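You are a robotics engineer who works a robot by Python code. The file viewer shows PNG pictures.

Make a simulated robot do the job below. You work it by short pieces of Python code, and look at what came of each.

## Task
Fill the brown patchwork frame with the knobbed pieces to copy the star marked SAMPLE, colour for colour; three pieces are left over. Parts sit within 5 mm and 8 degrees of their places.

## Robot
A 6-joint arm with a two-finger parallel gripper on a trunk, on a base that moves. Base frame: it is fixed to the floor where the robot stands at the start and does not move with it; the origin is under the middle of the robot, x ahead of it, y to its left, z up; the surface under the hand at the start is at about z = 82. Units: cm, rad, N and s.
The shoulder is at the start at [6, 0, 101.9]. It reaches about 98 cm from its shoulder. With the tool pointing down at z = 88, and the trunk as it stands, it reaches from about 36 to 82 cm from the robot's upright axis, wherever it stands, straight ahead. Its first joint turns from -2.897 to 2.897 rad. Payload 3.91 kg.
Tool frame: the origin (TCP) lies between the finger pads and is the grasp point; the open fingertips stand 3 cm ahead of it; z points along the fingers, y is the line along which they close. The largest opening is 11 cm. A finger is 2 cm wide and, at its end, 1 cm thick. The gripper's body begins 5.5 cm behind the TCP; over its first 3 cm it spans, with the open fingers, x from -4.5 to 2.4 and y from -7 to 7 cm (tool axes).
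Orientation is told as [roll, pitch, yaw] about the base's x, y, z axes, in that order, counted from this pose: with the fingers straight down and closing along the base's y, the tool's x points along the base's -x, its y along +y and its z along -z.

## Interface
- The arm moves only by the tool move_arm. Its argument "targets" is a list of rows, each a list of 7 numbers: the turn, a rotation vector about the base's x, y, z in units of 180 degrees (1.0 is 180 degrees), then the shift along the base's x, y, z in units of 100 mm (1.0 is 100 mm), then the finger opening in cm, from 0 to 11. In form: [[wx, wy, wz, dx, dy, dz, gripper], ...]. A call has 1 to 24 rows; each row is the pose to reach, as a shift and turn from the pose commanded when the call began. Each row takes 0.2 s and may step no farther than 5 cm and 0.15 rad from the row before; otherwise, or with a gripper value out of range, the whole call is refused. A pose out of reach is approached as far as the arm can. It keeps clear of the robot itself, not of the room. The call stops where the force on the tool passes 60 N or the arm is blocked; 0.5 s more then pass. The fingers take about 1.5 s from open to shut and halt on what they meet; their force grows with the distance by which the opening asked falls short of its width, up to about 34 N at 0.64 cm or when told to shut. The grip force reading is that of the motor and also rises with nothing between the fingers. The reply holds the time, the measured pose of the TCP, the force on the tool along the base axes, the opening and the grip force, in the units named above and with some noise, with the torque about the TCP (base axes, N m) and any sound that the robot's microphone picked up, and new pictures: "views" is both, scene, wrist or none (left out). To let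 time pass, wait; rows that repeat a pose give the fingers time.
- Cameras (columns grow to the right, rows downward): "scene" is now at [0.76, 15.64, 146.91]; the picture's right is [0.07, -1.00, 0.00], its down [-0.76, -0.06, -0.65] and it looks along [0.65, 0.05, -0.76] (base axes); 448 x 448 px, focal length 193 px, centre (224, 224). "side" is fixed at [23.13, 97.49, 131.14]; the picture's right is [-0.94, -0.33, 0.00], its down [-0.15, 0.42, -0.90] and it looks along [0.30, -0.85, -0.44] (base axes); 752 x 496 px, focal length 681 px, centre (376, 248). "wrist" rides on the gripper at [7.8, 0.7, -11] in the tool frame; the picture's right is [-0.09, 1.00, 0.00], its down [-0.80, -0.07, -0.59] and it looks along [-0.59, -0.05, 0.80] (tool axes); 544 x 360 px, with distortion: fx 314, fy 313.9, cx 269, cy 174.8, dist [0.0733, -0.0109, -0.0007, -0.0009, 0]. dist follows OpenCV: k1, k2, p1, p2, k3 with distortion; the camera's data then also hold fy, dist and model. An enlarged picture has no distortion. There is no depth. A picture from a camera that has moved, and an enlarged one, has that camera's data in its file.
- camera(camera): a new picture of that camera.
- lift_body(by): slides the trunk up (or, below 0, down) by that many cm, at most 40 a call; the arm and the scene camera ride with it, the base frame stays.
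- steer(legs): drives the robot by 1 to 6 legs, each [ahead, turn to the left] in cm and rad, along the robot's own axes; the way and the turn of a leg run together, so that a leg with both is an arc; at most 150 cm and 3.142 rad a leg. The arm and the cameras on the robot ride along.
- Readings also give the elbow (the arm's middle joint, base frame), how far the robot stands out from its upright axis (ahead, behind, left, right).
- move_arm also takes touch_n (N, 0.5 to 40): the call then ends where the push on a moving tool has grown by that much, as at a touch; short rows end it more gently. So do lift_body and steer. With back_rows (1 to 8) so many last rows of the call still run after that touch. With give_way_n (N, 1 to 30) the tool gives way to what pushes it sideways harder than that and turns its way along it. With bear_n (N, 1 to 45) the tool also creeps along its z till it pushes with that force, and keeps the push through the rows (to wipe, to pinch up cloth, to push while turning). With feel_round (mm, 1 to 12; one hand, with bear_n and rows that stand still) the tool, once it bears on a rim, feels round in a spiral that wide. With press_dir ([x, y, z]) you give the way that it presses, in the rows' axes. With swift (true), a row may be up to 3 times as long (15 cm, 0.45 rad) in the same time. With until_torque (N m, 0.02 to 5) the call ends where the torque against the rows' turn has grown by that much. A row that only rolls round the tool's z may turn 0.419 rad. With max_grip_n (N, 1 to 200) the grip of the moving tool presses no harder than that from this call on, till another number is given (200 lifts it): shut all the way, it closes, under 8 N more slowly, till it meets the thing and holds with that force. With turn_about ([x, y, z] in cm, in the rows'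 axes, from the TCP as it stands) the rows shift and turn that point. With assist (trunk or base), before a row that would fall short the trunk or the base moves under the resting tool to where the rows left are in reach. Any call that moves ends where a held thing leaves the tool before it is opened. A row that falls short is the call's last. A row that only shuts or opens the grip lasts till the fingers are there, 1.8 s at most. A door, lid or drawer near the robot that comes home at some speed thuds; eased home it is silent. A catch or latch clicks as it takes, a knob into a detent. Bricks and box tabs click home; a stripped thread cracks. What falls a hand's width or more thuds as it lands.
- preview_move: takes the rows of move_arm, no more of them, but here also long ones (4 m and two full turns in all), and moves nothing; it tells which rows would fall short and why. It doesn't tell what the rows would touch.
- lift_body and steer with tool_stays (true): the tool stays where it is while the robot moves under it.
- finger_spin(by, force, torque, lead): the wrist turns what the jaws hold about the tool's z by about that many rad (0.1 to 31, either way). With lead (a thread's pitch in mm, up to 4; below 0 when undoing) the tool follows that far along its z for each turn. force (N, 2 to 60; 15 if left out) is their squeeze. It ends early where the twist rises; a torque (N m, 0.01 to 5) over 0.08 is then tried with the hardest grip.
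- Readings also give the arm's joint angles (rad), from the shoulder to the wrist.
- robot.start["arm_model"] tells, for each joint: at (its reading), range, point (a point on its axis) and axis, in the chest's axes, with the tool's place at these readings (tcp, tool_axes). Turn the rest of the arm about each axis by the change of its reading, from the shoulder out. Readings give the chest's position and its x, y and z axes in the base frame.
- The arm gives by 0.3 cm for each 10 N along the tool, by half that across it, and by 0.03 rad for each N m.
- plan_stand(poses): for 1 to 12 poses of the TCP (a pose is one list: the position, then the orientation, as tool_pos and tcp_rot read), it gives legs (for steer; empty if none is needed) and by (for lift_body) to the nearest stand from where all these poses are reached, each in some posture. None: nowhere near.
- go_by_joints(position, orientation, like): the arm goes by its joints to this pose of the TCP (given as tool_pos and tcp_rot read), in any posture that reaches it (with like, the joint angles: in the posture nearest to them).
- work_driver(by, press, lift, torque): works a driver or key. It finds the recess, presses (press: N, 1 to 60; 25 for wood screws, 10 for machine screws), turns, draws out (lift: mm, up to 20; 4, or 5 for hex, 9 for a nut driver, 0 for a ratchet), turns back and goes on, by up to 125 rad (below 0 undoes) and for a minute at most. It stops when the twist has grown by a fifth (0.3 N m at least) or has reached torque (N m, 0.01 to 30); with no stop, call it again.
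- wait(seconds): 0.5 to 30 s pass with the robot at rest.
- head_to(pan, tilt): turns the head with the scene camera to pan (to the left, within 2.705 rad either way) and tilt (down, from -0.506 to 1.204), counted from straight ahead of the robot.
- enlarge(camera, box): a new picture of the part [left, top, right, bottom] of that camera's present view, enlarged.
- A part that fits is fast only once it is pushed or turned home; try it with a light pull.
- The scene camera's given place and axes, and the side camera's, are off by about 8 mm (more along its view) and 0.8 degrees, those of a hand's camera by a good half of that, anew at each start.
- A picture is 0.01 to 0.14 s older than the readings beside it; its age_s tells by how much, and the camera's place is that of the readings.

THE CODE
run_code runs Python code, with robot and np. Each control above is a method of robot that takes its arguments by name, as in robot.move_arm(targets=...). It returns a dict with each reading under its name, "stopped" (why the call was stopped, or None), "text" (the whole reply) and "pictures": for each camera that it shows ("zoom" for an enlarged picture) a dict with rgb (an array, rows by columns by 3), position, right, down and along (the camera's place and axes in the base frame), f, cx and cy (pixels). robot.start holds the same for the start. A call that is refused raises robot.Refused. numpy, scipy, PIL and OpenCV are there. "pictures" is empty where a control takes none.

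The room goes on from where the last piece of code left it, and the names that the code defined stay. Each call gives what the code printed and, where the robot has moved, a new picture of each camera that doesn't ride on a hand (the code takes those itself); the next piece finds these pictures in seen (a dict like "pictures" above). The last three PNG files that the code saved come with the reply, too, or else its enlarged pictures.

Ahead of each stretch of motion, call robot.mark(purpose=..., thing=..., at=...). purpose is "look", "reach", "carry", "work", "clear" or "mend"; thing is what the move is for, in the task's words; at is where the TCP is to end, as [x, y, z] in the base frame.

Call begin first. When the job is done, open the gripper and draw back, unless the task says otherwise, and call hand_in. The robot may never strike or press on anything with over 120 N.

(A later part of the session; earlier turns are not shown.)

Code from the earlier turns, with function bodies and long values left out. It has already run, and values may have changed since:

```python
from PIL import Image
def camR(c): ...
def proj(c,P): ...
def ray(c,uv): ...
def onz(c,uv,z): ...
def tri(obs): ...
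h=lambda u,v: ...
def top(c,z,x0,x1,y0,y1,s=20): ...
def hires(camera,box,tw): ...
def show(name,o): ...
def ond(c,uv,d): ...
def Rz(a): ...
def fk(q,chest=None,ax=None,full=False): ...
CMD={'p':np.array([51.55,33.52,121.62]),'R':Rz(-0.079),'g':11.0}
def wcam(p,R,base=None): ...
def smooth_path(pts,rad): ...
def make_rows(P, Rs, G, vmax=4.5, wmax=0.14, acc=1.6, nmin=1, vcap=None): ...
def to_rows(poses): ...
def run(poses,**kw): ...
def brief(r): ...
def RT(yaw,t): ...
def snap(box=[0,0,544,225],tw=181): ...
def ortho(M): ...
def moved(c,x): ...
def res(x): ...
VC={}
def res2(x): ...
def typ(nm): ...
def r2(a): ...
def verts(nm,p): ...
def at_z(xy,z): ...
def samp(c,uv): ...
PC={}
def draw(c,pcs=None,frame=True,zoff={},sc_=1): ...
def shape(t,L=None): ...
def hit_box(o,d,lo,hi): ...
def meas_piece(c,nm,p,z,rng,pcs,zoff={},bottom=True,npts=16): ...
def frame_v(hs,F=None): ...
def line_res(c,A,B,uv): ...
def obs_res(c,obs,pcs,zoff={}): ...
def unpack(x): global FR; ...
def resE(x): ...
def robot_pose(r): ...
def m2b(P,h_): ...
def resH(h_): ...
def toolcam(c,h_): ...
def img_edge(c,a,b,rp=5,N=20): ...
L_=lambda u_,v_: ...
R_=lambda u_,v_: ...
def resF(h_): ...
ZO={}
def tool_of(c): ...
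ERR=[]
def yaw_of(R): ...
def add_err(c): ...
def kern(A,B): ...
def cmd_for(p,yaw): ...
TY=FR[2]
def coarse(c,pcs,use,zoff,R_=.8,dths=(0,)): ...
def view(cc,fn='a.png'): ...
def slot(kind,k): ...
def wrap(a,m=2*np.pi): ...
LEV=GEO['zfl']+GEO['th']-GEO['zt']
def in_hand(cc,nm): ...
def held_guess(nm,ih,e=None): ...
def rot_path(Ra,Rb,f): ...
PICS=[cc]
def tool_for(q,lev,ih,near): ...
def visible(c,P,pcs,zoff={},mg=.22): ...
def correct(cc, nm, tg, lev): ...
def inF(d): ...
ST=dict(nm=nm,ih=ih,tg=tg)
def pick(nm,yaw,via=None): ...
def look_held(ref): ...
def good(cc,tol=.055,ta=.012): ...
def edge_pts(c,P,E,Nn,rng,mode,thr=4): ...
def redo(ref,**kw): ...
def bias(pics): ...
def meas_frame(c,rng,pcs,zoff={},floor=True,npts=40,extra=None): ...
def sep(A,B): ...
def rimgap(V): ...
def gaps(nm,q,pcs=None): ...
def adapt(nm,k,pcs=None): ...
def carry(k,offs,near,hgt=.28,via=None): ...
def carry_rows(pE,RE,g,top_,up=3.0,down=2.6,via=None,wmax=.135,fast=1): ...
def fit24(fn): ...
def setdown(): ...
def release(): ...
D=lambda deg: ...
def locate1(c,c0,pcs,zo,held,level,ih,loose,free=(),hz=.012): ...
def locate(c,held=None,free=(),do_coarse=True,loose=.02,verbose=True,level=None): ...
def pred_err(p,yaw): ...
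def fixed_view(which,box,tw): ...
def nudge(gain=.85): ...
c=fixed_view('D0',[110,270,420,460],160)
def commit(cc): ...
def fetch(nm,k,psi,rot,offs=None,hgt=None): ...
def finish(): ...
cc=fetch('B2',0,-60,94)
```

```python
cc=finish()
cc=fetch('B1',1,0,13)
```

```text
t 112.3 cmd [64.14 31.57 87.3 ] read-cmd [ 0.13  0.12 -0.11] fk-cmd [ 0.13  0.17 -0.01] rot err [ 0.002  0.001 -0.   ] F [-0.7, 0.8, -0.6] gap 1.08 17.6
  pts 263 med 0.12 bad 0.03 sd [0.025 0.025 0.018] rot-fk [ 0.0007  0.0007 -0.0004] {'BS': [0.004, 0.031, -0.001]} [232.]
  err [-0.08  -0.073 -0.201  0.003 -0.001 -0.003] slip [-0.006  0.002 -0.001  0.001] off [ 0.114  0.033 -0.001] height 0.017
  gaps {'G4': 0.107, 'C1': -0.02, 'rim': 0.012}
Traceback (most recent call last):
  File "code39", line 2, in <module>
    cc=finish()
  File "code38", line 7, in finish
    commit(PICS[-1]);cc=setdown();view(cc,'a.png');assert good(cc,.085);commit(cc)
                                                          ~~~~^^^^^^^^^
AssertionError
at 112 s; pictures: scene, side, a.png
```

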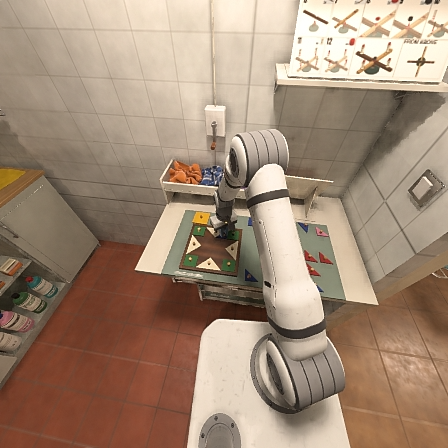

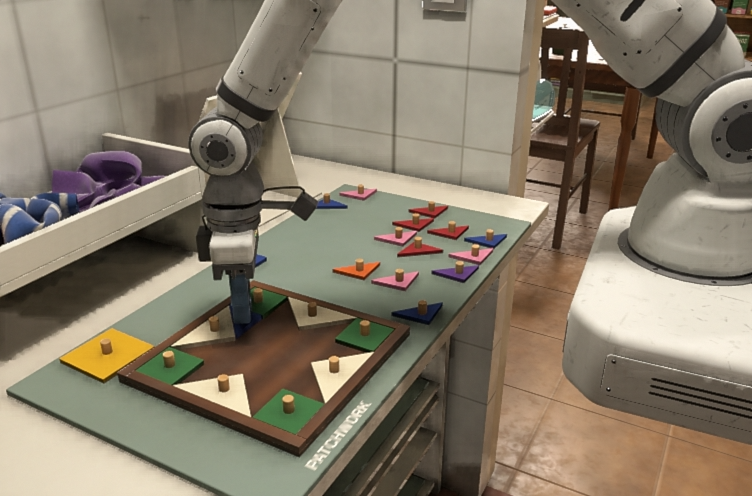

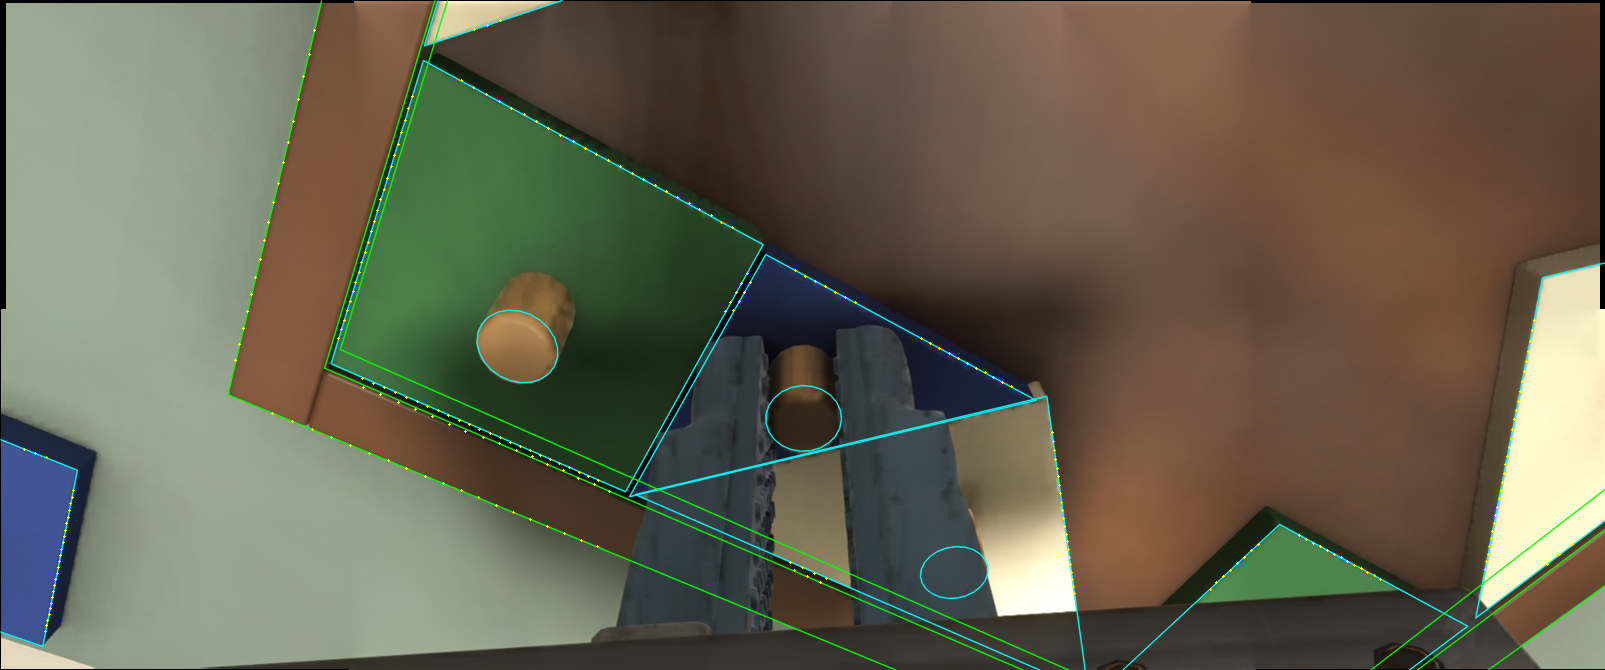

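```python
def setdown():
    nm=ST['nm'];cc=PICS[-1];ST['tg']=adapt(nm,ST.get('k',0),cc['pcs'])
    last=ERR.pop();prior=pred_err(last[0][:3],last[0][3])[0];ERR.append(last)
    pE,RE=correct(cc,nm,ST['tg'],LEV+.01);pE=pE+.5*(last[1]-prior)[:3]*[1,1,.6];a=CMD['p'];d=pE-a;hg=-d[2]
    if hg<.55: rows=[(a+d*[.45,.45,.1],RE,0),(a+d*[.85,.85,.4],RE,0),(pE,RE,0)]
    else:
        o=ST['offs'];z=lambda v:np.array([0,0,v])
        rows=[(pE+o+z(max(hg-.08,.75)),RE,0),(pE+o+z(.6),RE,0),(pE+.65*o+z(.35),RE,0),(pE+.2*o+z(.15),RE,0),(pE,RE,0)]
    r=run(rows);brief(r);assert not r['stopped']
    cc=look_held(ST['tg']);print('  gaps',gaps(nm,cc['pcs'][nm],cc['pcs']));return cc
def finish(tol=.11):
    commit(PICS[-1]);cc=setdown();view(cc,'a.png');assert good(cc,tol);commit(cc)
    cc=release();view(cc,'a.png');return cc
commit(PICS[-1]);cc=release();view(cc,'a.png')
cc=fetch('B1',1,0,13)
```

```text
pts 277 med 0.12 bad 0.05 sd [0.024 0.023 0.017] rot-fk [ 0.001   0.0001 -0.0006] {'BS': [0.001, 0.033, -0.001]} [245.]
released B2 gap 2.18 shift [-0.007 -0.01  -0.001] off [ 0.107  0.023 -0.002] in hand [-0.043  0.019 -0.054  0.001]
  gaps {'G4': 0.093, 'C1': 0.002, 'rim': 0.021}
t 117.6 cmd [70.03 -9.25 86.49] read-cmd [ 0.06 -0.15  0.1 ] fk-cmd [0.06 0.03 0.09] rot err [ 0.002  0.003 -0.002] F [-0.5, 0.2, 3.3] gap 1.09 17.4
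  pts 91 med 0.08 bad 0.01 sd [0.036 0.033 0.036] rot-fk [-0.      0.0001 -0.0004] {} [84. 84. 42. 87. 84.]
picked B1 err [-0.131 -0.286 -0.057  0.001  0.002  0.001] in hand [ 0.06  -0.002 -3.249  1.329] moved [ 0.008 -0.186 -0.006]
target [0.009 0.043 0.   ] {'G1': 0.089, 'C4': 0.095, 'rim': 0.069} pre {'G1': 0.35}
t 122.1 cmd [62.27 42.45 87.4 ] read-cmd [ 0.02  0.03 -0.03] fk-cmd [ 0.06  0.07 -0.07] rot err [ 0.    -0.001  0.   ] F [0.0, -0.6, 1.2] gap 1.09 17.4
  pts 323 med 0.12 bad 0.03 sd [0.021 0.021 0.016] rot-fk [0.0019 0.0003 0.0009] {} [286. 285. 286. 286. 285.]
  err [-0.132 -0.099 -0.197  0.003 -0.001  0.002] slip [-0.027 -0.011  0.    -0.002] off [-0.01  -0.018  0.001] height 0.174
at 122 s; pictures: scene, side, a.png, b.png, c.png
```

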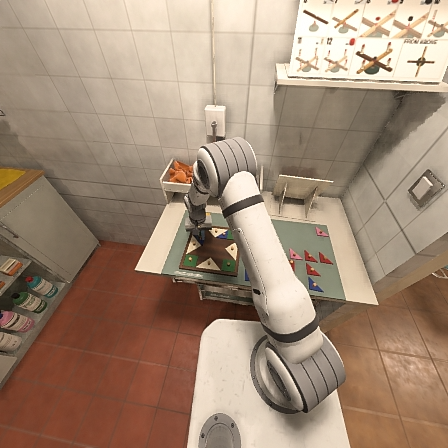

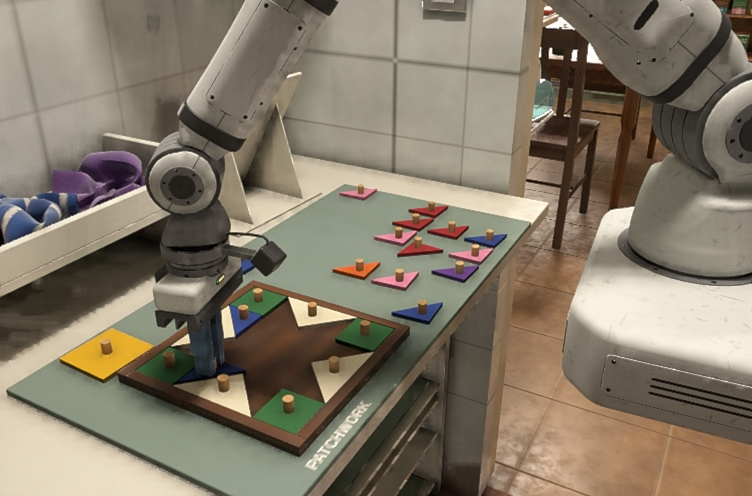

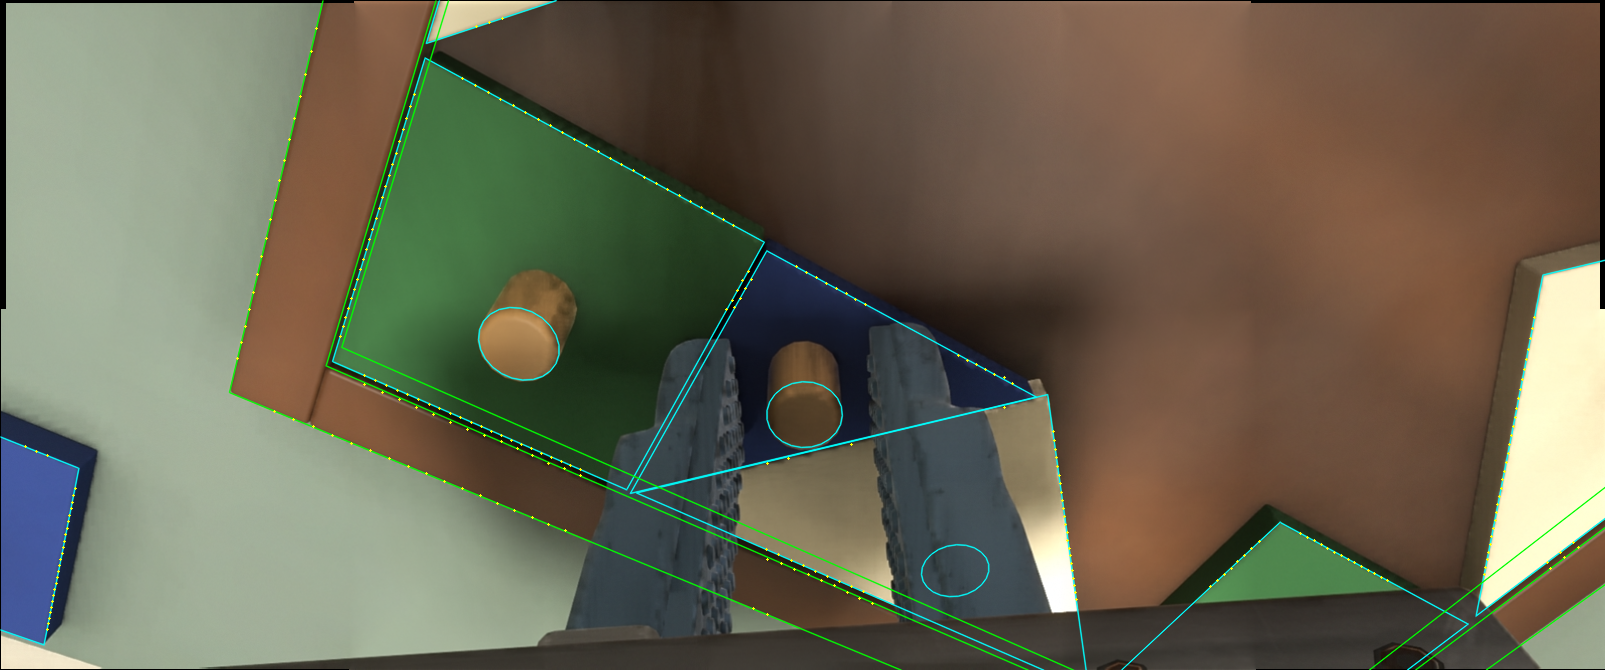

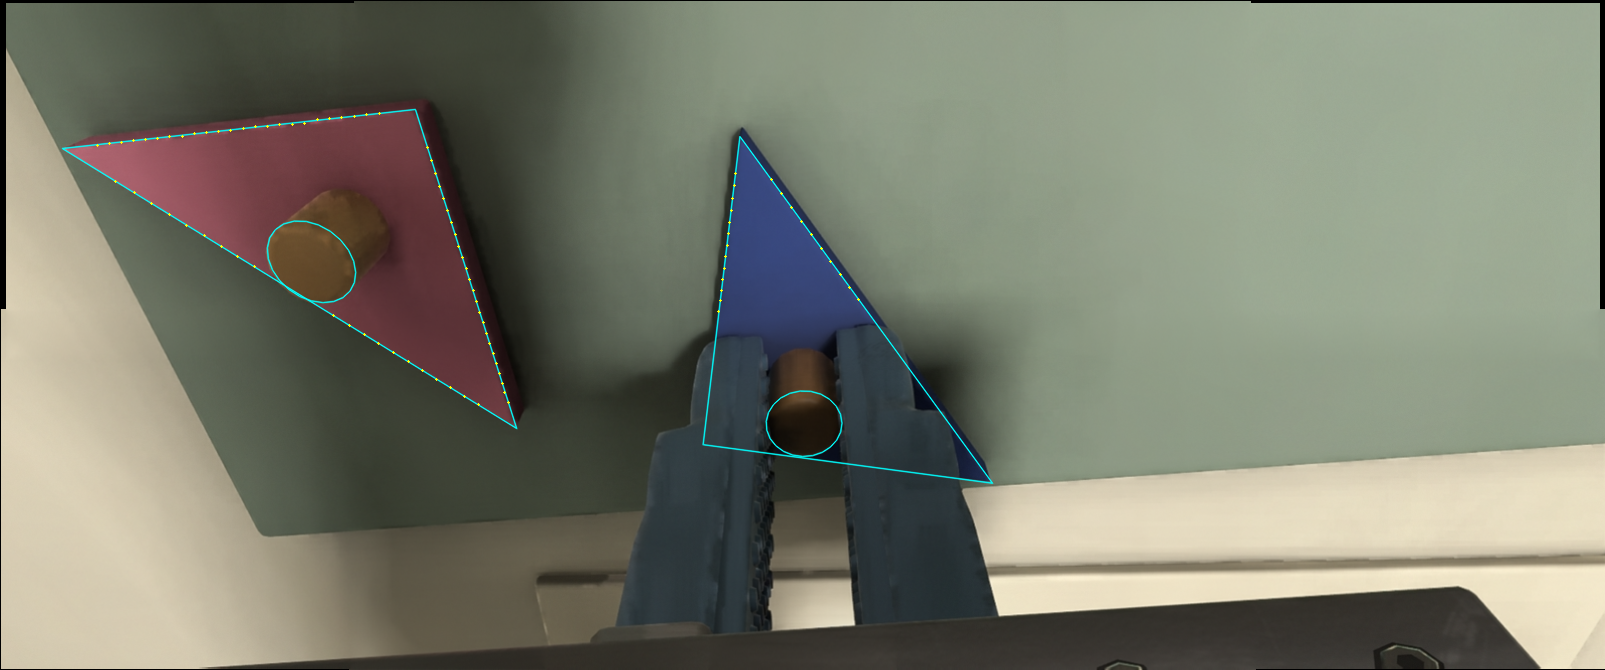

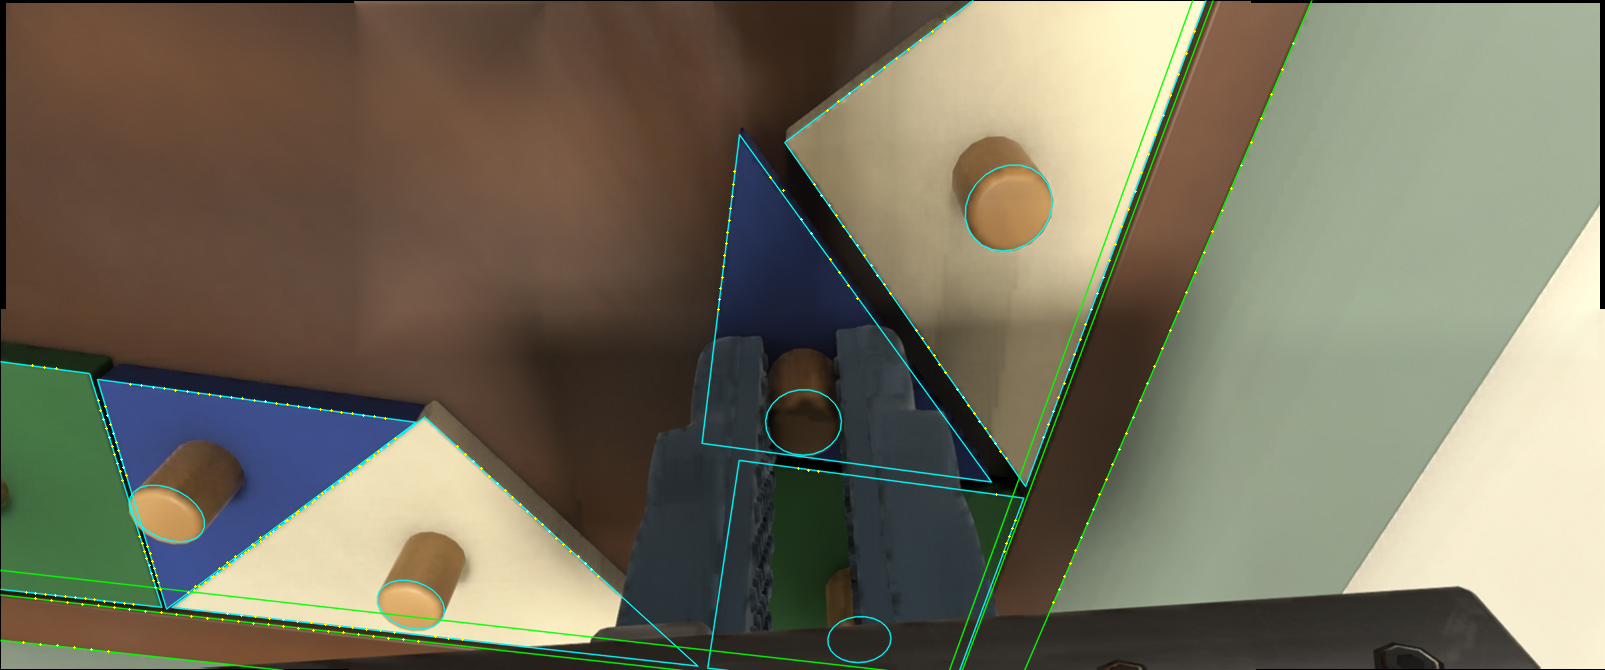

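```python
cc=finish()
cc=fetch('P3',0,13,-4)
```

```text
t 123.1 cmd [62.64 43.11 87.21] read-cmd [-0.14  0.02 -0.  ] fk-cmd [ 0.01  0.05 -0.  ] rot err [ 0.    -0.001  0.001] F [0.1, -1.2, 1.1] gap 1.09 17.2
  pts 297 med 0.1 bad 0.03 sd [0.022 0.022 0.016] rot-fk [0.0021 0.0003 0.0005] {} [273.]
  err [-0.24  -0.076 -0.129  0.002 -0.001  0.003] slip [-0.014 -0.012  0.002  0.001] off [-0.095 -0.002  0.004] height 0.056
  gaps {'G1': 0.193, 'C4': 0.044, 'rim': 0.063}
  pts 295 med 0.14 bad 0.03 sd [0.023 0.022 0.016] rot-fk [ 0.0017 -0.0007  0.0024] {} [264.]
released B1 gap 2.15 shift [ 0.017  0.032 -0.   ] off [-0.078  0.029  0.003] in hand [ 0.002 -0.019 -0.047 -0.   ]
  gaps {'G1': 0.171, 'C4': 0.049, 'rim': 0.032}
t 128.2 cmd [48.78 14.27 86.6 ] read-cmd [ 0.1   0.04 -0.03] fk-cmd [0.09 0.11 0.  ] rot err [-0.001  0.002  0.001] F [-0.7, 0.0, 0.1] gap 1.08 17.1
  pts 224 med 0.16 bad 0.0 sd [0.024 0.029 0.015] rot-fk [ 0.0006 -0.0001 -0.0011] {'G3': [0.0, 0.021, 0.003]} [200. 200. 199. 201. 201.]
picked P3 err [-0.113 -0.123 -0.095  0.     0.004  0.003] in hand [-0.123 -0.004 -3.319 -1.73 ] moved [-0.05   0.004 -0.003]
target [0.041 0.067 0.   ] {'G1': 0.077, 'C1': 0.077, 'B2': 0.299, 'B1': 0.221, 'rim': 0.07} pre {'G1': 0.337}
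t 131.6 cmd [64.8  39.26 87.49] read-cmd [ 0.05 -0.17 -0.13] fk-cmd [ 0.02  0.01 -0.09] rot err [-0.003  0.005  0.002] F [0.1, 0.2, -0.2] gap 1.08 17.5
  pts 529 med 0.16 bad 0.05 sd [0.017 0.022 0.014] rot-fk [ 0.0022  0.0001 -0.0022] {} [444. 444. 443. 444. 444.]
  err [-0.088 -0.183 -0.192 -0.002  0.006  0.002] slip [-0.005 -0.007  0.004  0.001] off [ 0.052 -0.122  0.004] height 0.201
at 132 s; pictures: scene, side, a.png, b.png, c.png
```

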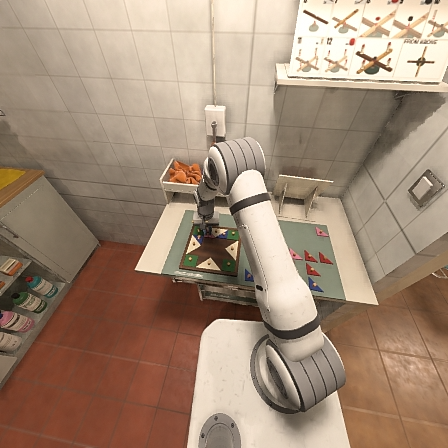

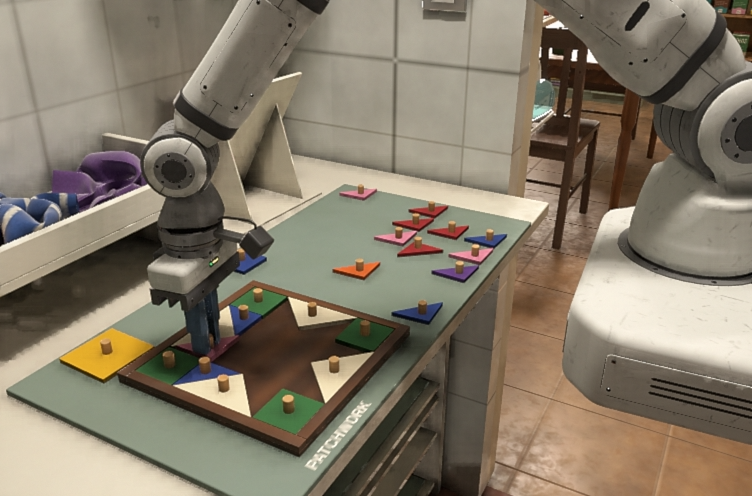

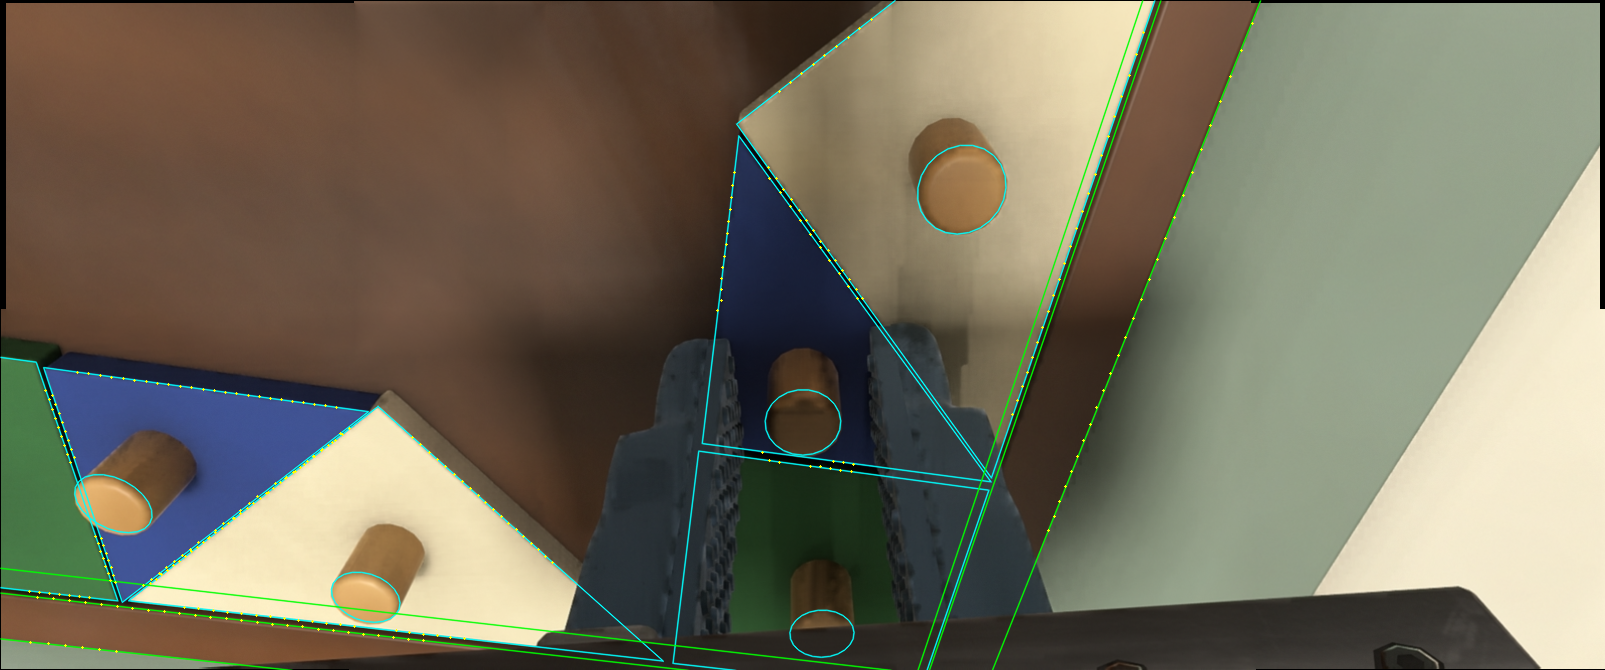

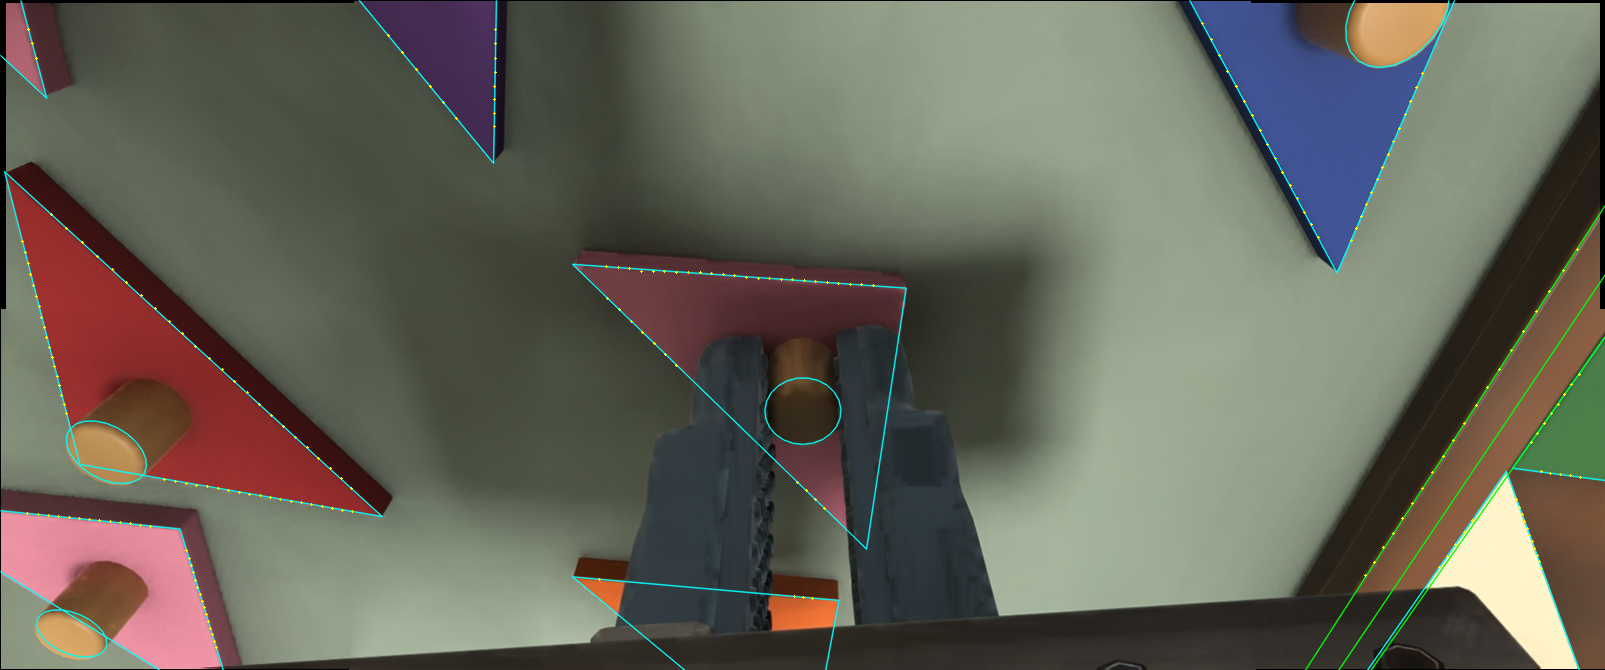

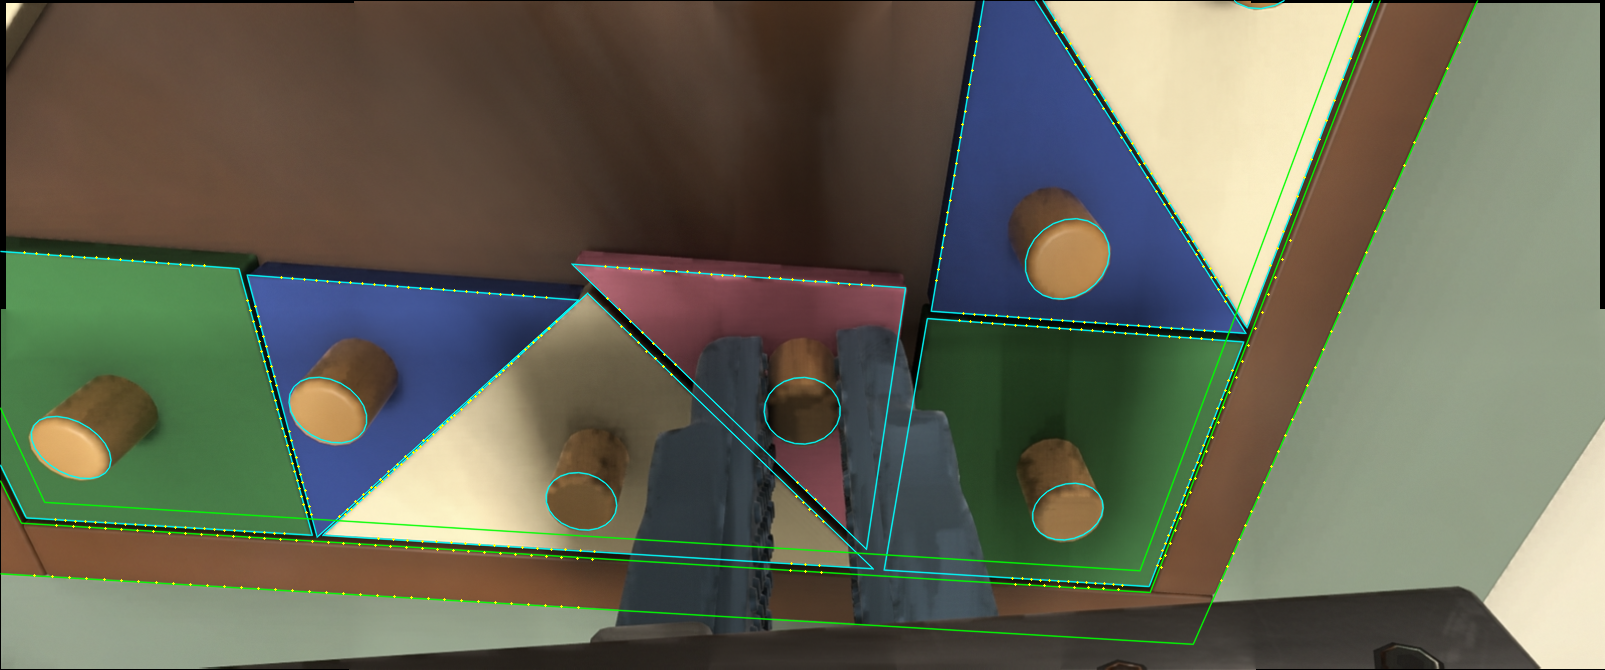

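```python
cc=finish()
cc=fetch('P4',3,9,-88)
```

```text
t 132.5 cmd [65.53 39.47 87.28] read-cmd [ 0.1  -0.02 -0.12] fk-cmd [ 0.04 -0.02 -0.06] rot err [-0.003  0.005  0.006] F [0.2, -0.7, -0.3] gap 1.08 17.5
  pts 504 med 0.14 bad 0.04 sd [0.018 0.021 0.014] rot-fk [ 0.0019 -0.0004 -0.0008] {} [426.]
  err [-0.119 -0.125 -0.176 -0.002  0.006  0.006] slip [-0.003  0.001  0.005  0.001] off [-0.001  0.007  0.003] height 0.01
  gaps {'G1': 0.062, 'C1': 0.085, 'B2': 0.289, 'B1': 0.193, 'rim': 0.075}
  pts 506 med 0.14 bad 0.05 sd [0.018 0.021 0.014] rot-fk [ 0.0017  0.0005 -0.0007] {} [425.]
released P3 gap 2.16 shift [ 0.009  0.005 -0.01 ] off [ 0.008  0.012 -0.006] in hand [0.006 0.013 0.012 0.   ]
  gaps {'G1': 0.06, 'C1': 0.072, 'B2': 0.323, 'B1': 0.214, 'rim': 0.052}
t 138.3 cmd [40.17  2.67 86.53] read-cmd [0.02 0.04 0.24] fk-cmd [0.03 0.08 0.05] rot err [ 0.001  0.006 -0.001] F [0.3, 0.6, 0.9] gap 1.08 17.2
  pts 201 med 0.11 bad 0.01 sd [0.027 0.031 0.026] rot-fk [ 0.0019 -0.0002 -0.0004] {} [181. 180. 180. 180. 180.]
picked P4 err [-0.174 -0.185 -0.008  0.003  0.005 -0.002] in hand [ 0.012 -0.01  -3.334 -1.757] moved [-0.029 -0.036  0.002]
target [ 0.001 -0.043  0.   ] {'G4': 0.092, 'C2': 0.099, 'B2': 0.192, 'rim': 0.068} pre {}
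t 142.6 cmd [60.1  29.53 87.48] read-cmd [-0.01 -0.1  -0.1 ] fk-cmd [-0.1   0.02 -0.18] rot err [0.002 0.002 0.   ] F [0.7, -0.2, 0.1] gap 1.08 17.6
  pts 475 med 0.16 bad 0.07 sd [0.023 0.018 0.016] rot-fk [ 0.0005 -0.0022  0.001 ] {} [386. 385. 386. 352. 387.]
  err [-0.096  0.004 -0.214  0.003  0.     0.   ] slip [ 0.009 -0.004  0.005  0.   ] off [-0.118 -0.017 -0.   ] height 0.158
at 143 s; pictures: scene, side, a.png, b.png, c.png
```

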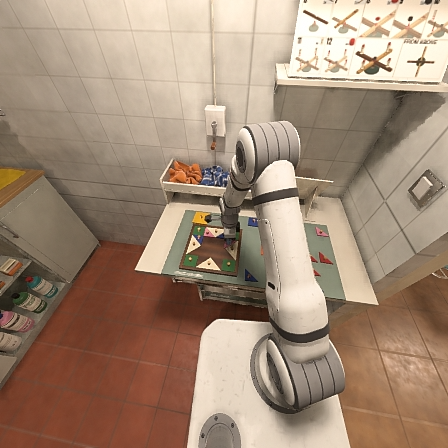

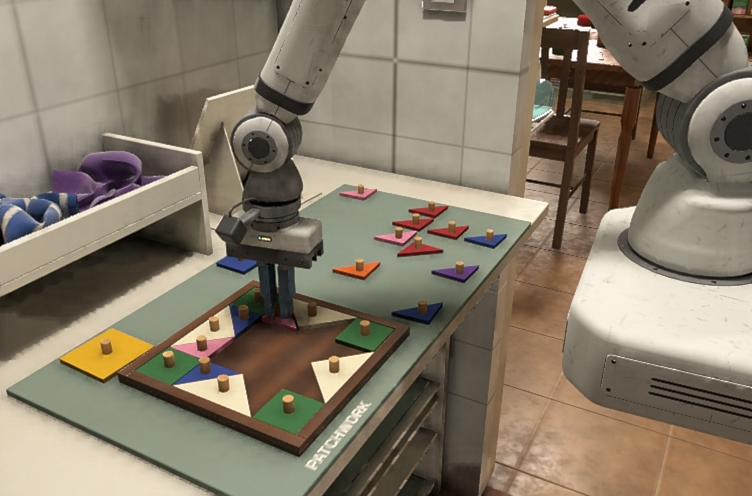

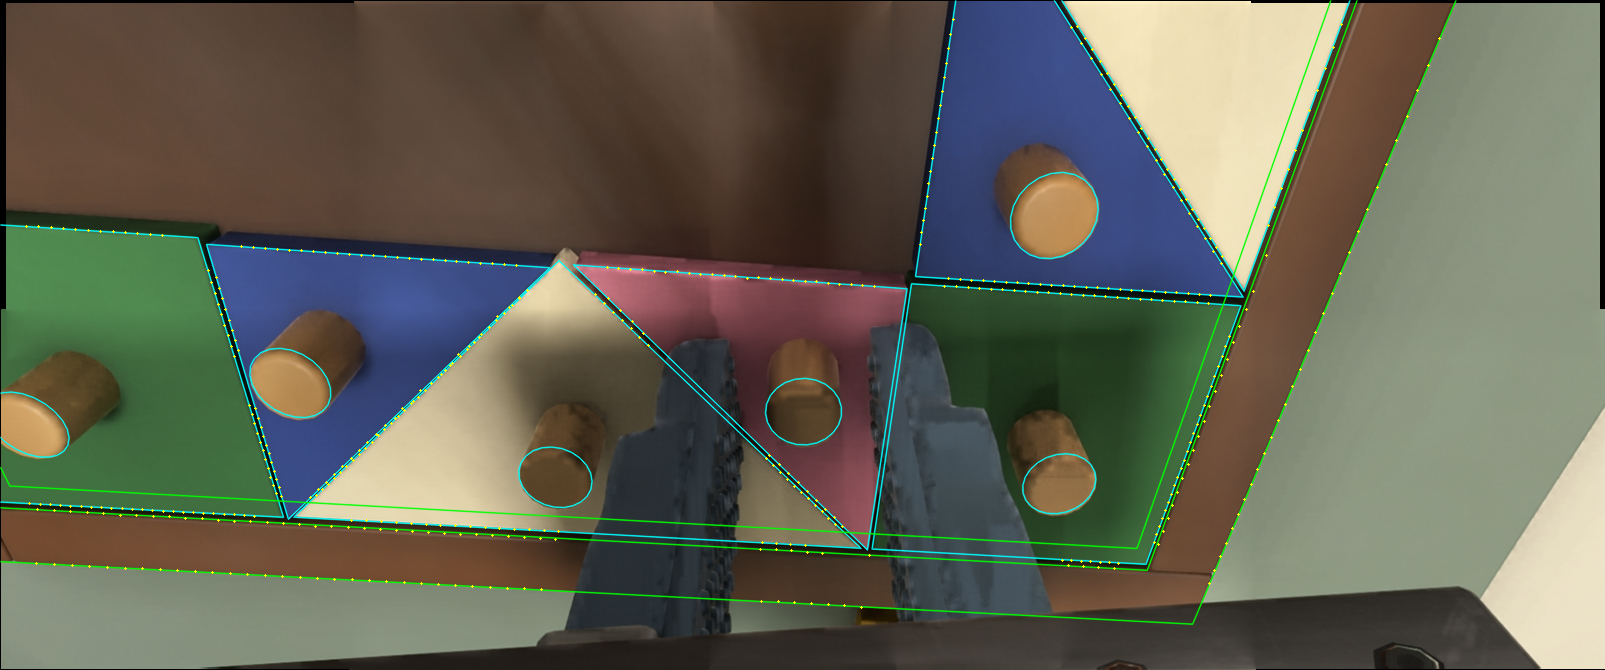

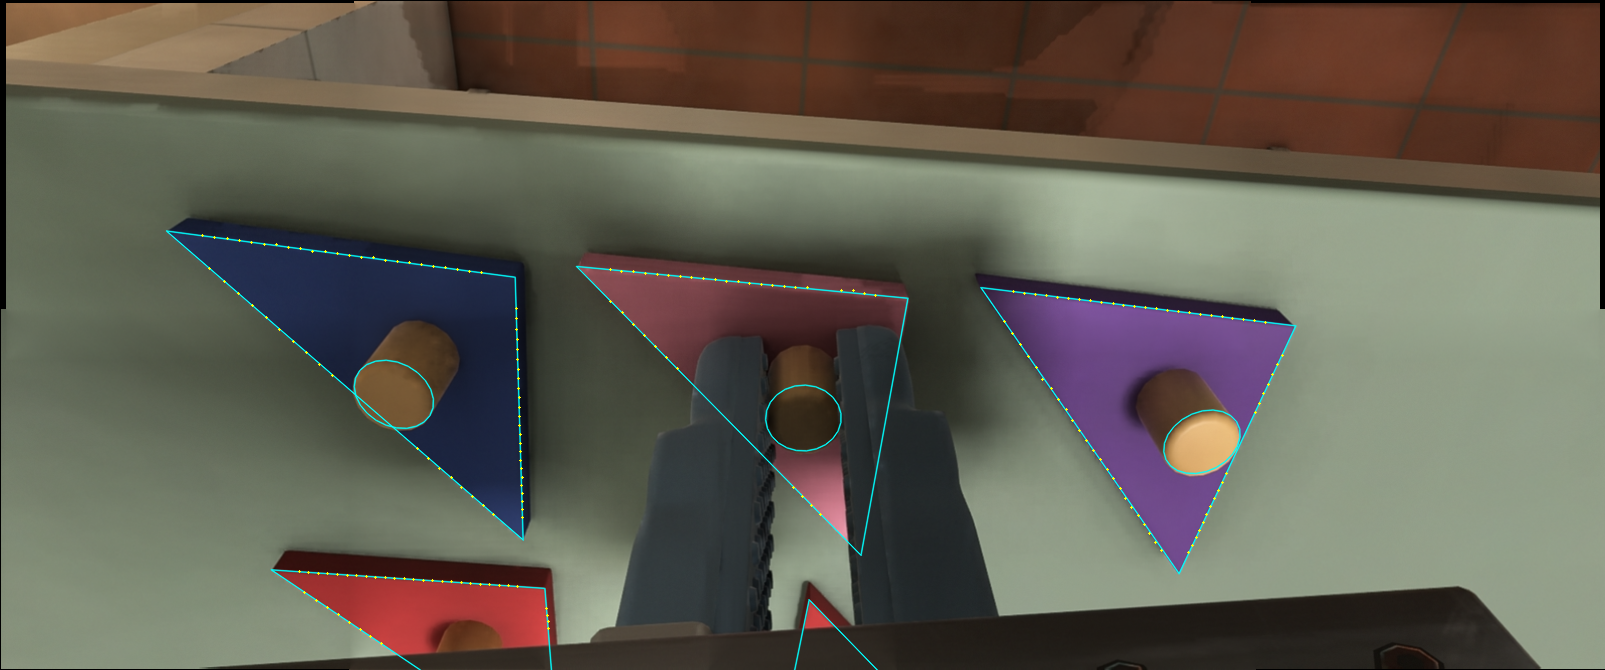

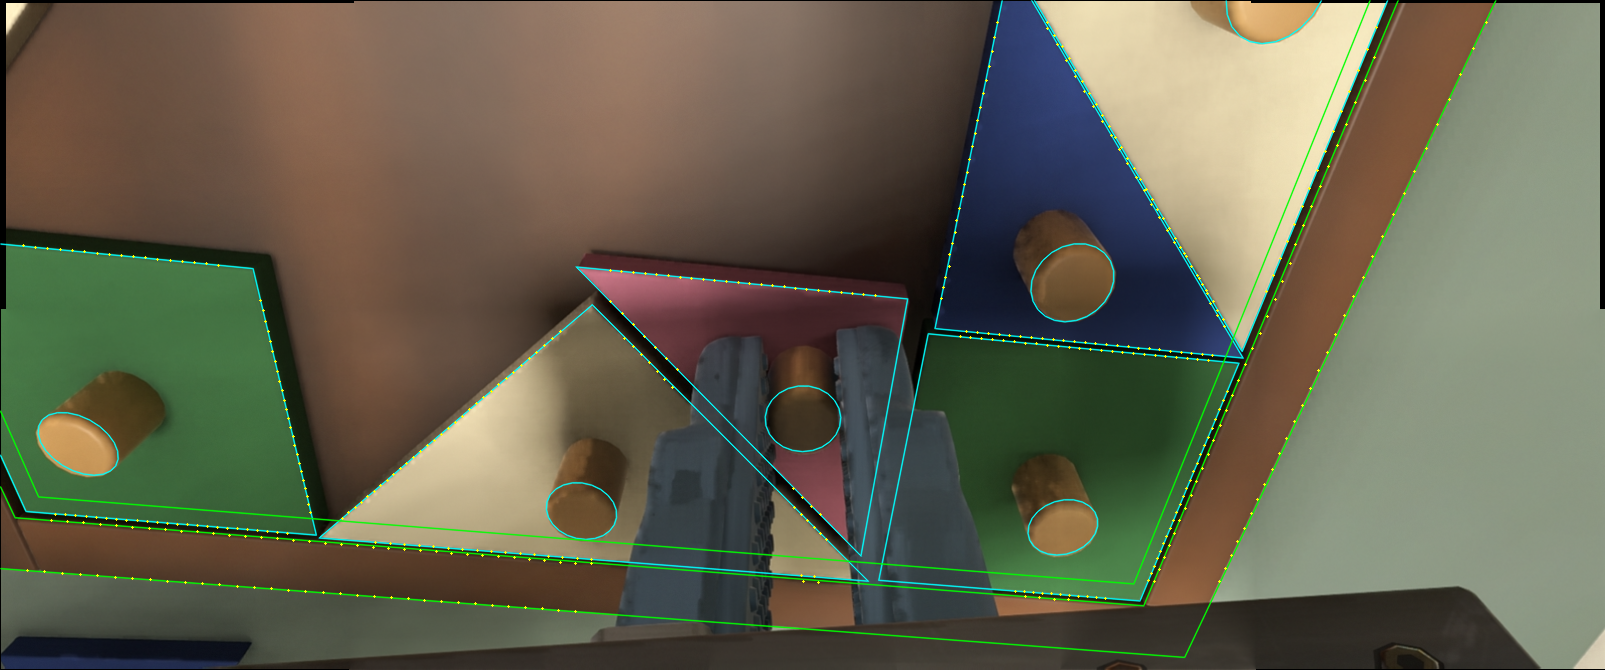

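```python
_or=obs_res
def obs_res(c,obs,pcs,zoff={}): return _or(c,obs,pcs,zoff)+[np.zeros(0)]
ed=[onz(VC['D0'],uv,82.3) for uv in [(1140,3),(1400,52),(1647,98)]];print(np.round(ed,1))
assert np.interp(65.7,[e[0] for e in ed[::-1]],[e[1] for e in ed[::-1]])<-26
cc=finish()
cc=fetch('P1',2,-79,179,hgt=.3)
```

```text
[[ 67.4 -31.   82.3]
 [ 48.3 -28.   82.3]
 [ 32.1 -25.4  82.3]]
t 143.4 cmd [60.3 28.8 87.3] read-cmd [ 0.03  0.06 -0.  ] fk-cmd [ 0.1  -0.01  0.02] rot err [0.002 0.003 0.   ] F [-0.1, 0.1, -0.2] gap 1.08 17.5
  pts 476 med 0.2 bad 0.11 sd [0.022 0.019 0.016] rot-fk [ 0.0006 -0.0009  0.0008] {'B3': [0.002, 0.021, 0.002]} [371.]
  err [ 0.017 -0.052 -0.106  0.003  0.    -0.   ] slip [ 0.012 -0.001  0.     0.001] off [ 0.068 -0.048 -0.   ] height 0.084
  gaps {'G4': 0.047, 'C2': 0.141, 'B2': 0.203, 'rim': 0.018}
  pts 477 med 0.15 bad 0.06 sd [0.022 0.019 0.015] rot-fk [ 0.0003 -0.0018  0.0014] {'B3': [0.002, 0.021, 0.002]} [394.]
released P4 gap 2.18 shift [ 0.     0.015 -0.003] off [ 0.068 -0.033 -0.004] in hand [ 0.009 -0.009 -0.073 -0.003]
  gaps {'G4': 0.054, 'C2': 0.138, 'B2': 0.196, 'rim': 0.028}
t 149.2 cmd [ 65.72 -15.6   86.51] read-cmd [0.11 0.07 0.1 ] fk-cmd [0.08 0.07 0.15] rot err [-0.002 -0.002  0.003] F [-0.2, -1.2, 1.5] gap 1.1 17.3
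  pts 35 med 0.11 bad 0.0 sd [0.078 0.059 0.104] rot-fk [ 0.     -0.0001  0.0001] {} [34. 31. 31. 31. 34.]
picked P1 err [ 0.003 -0.111 -0.054 -0.002 -0.002  0.003] in hand [ 0.009 -0.008 -3.268 -0.175] moved [ 0.027 -0.018  0.006]
target [-0.034  0.003  0.   ] {'G3': 0.075, 'C3': 0.075, 'rim': 0.077} pre {'G3': 0.337}
t 155.8 cmd [50.55 34.17 87.52] read-cmd [0.19 0.16 0.11] fk-cmd [ 0.14  0.15 -0.04] rot err [-0.004  0.001  0.001] F [0.9, -0.9, -0.1] gap 1.1 17.5
  pts 331 med 0.08 bad 0.04 sd [0.024 0.023 0.013] rot-fk [ 0.0011 -0.0009 -0.0002] {} [302. 283. 286. 282. 170.]
  err [ 0.03  -0.145 -0.13  -0.001  0.002 -0.001] slip [-0.005  0.003  0.003 -0.   ] off [ 0.042  0.094 -0.002] height 0.348
at 156 s; pictures: scene, side, a.png, b.png, c.png
```

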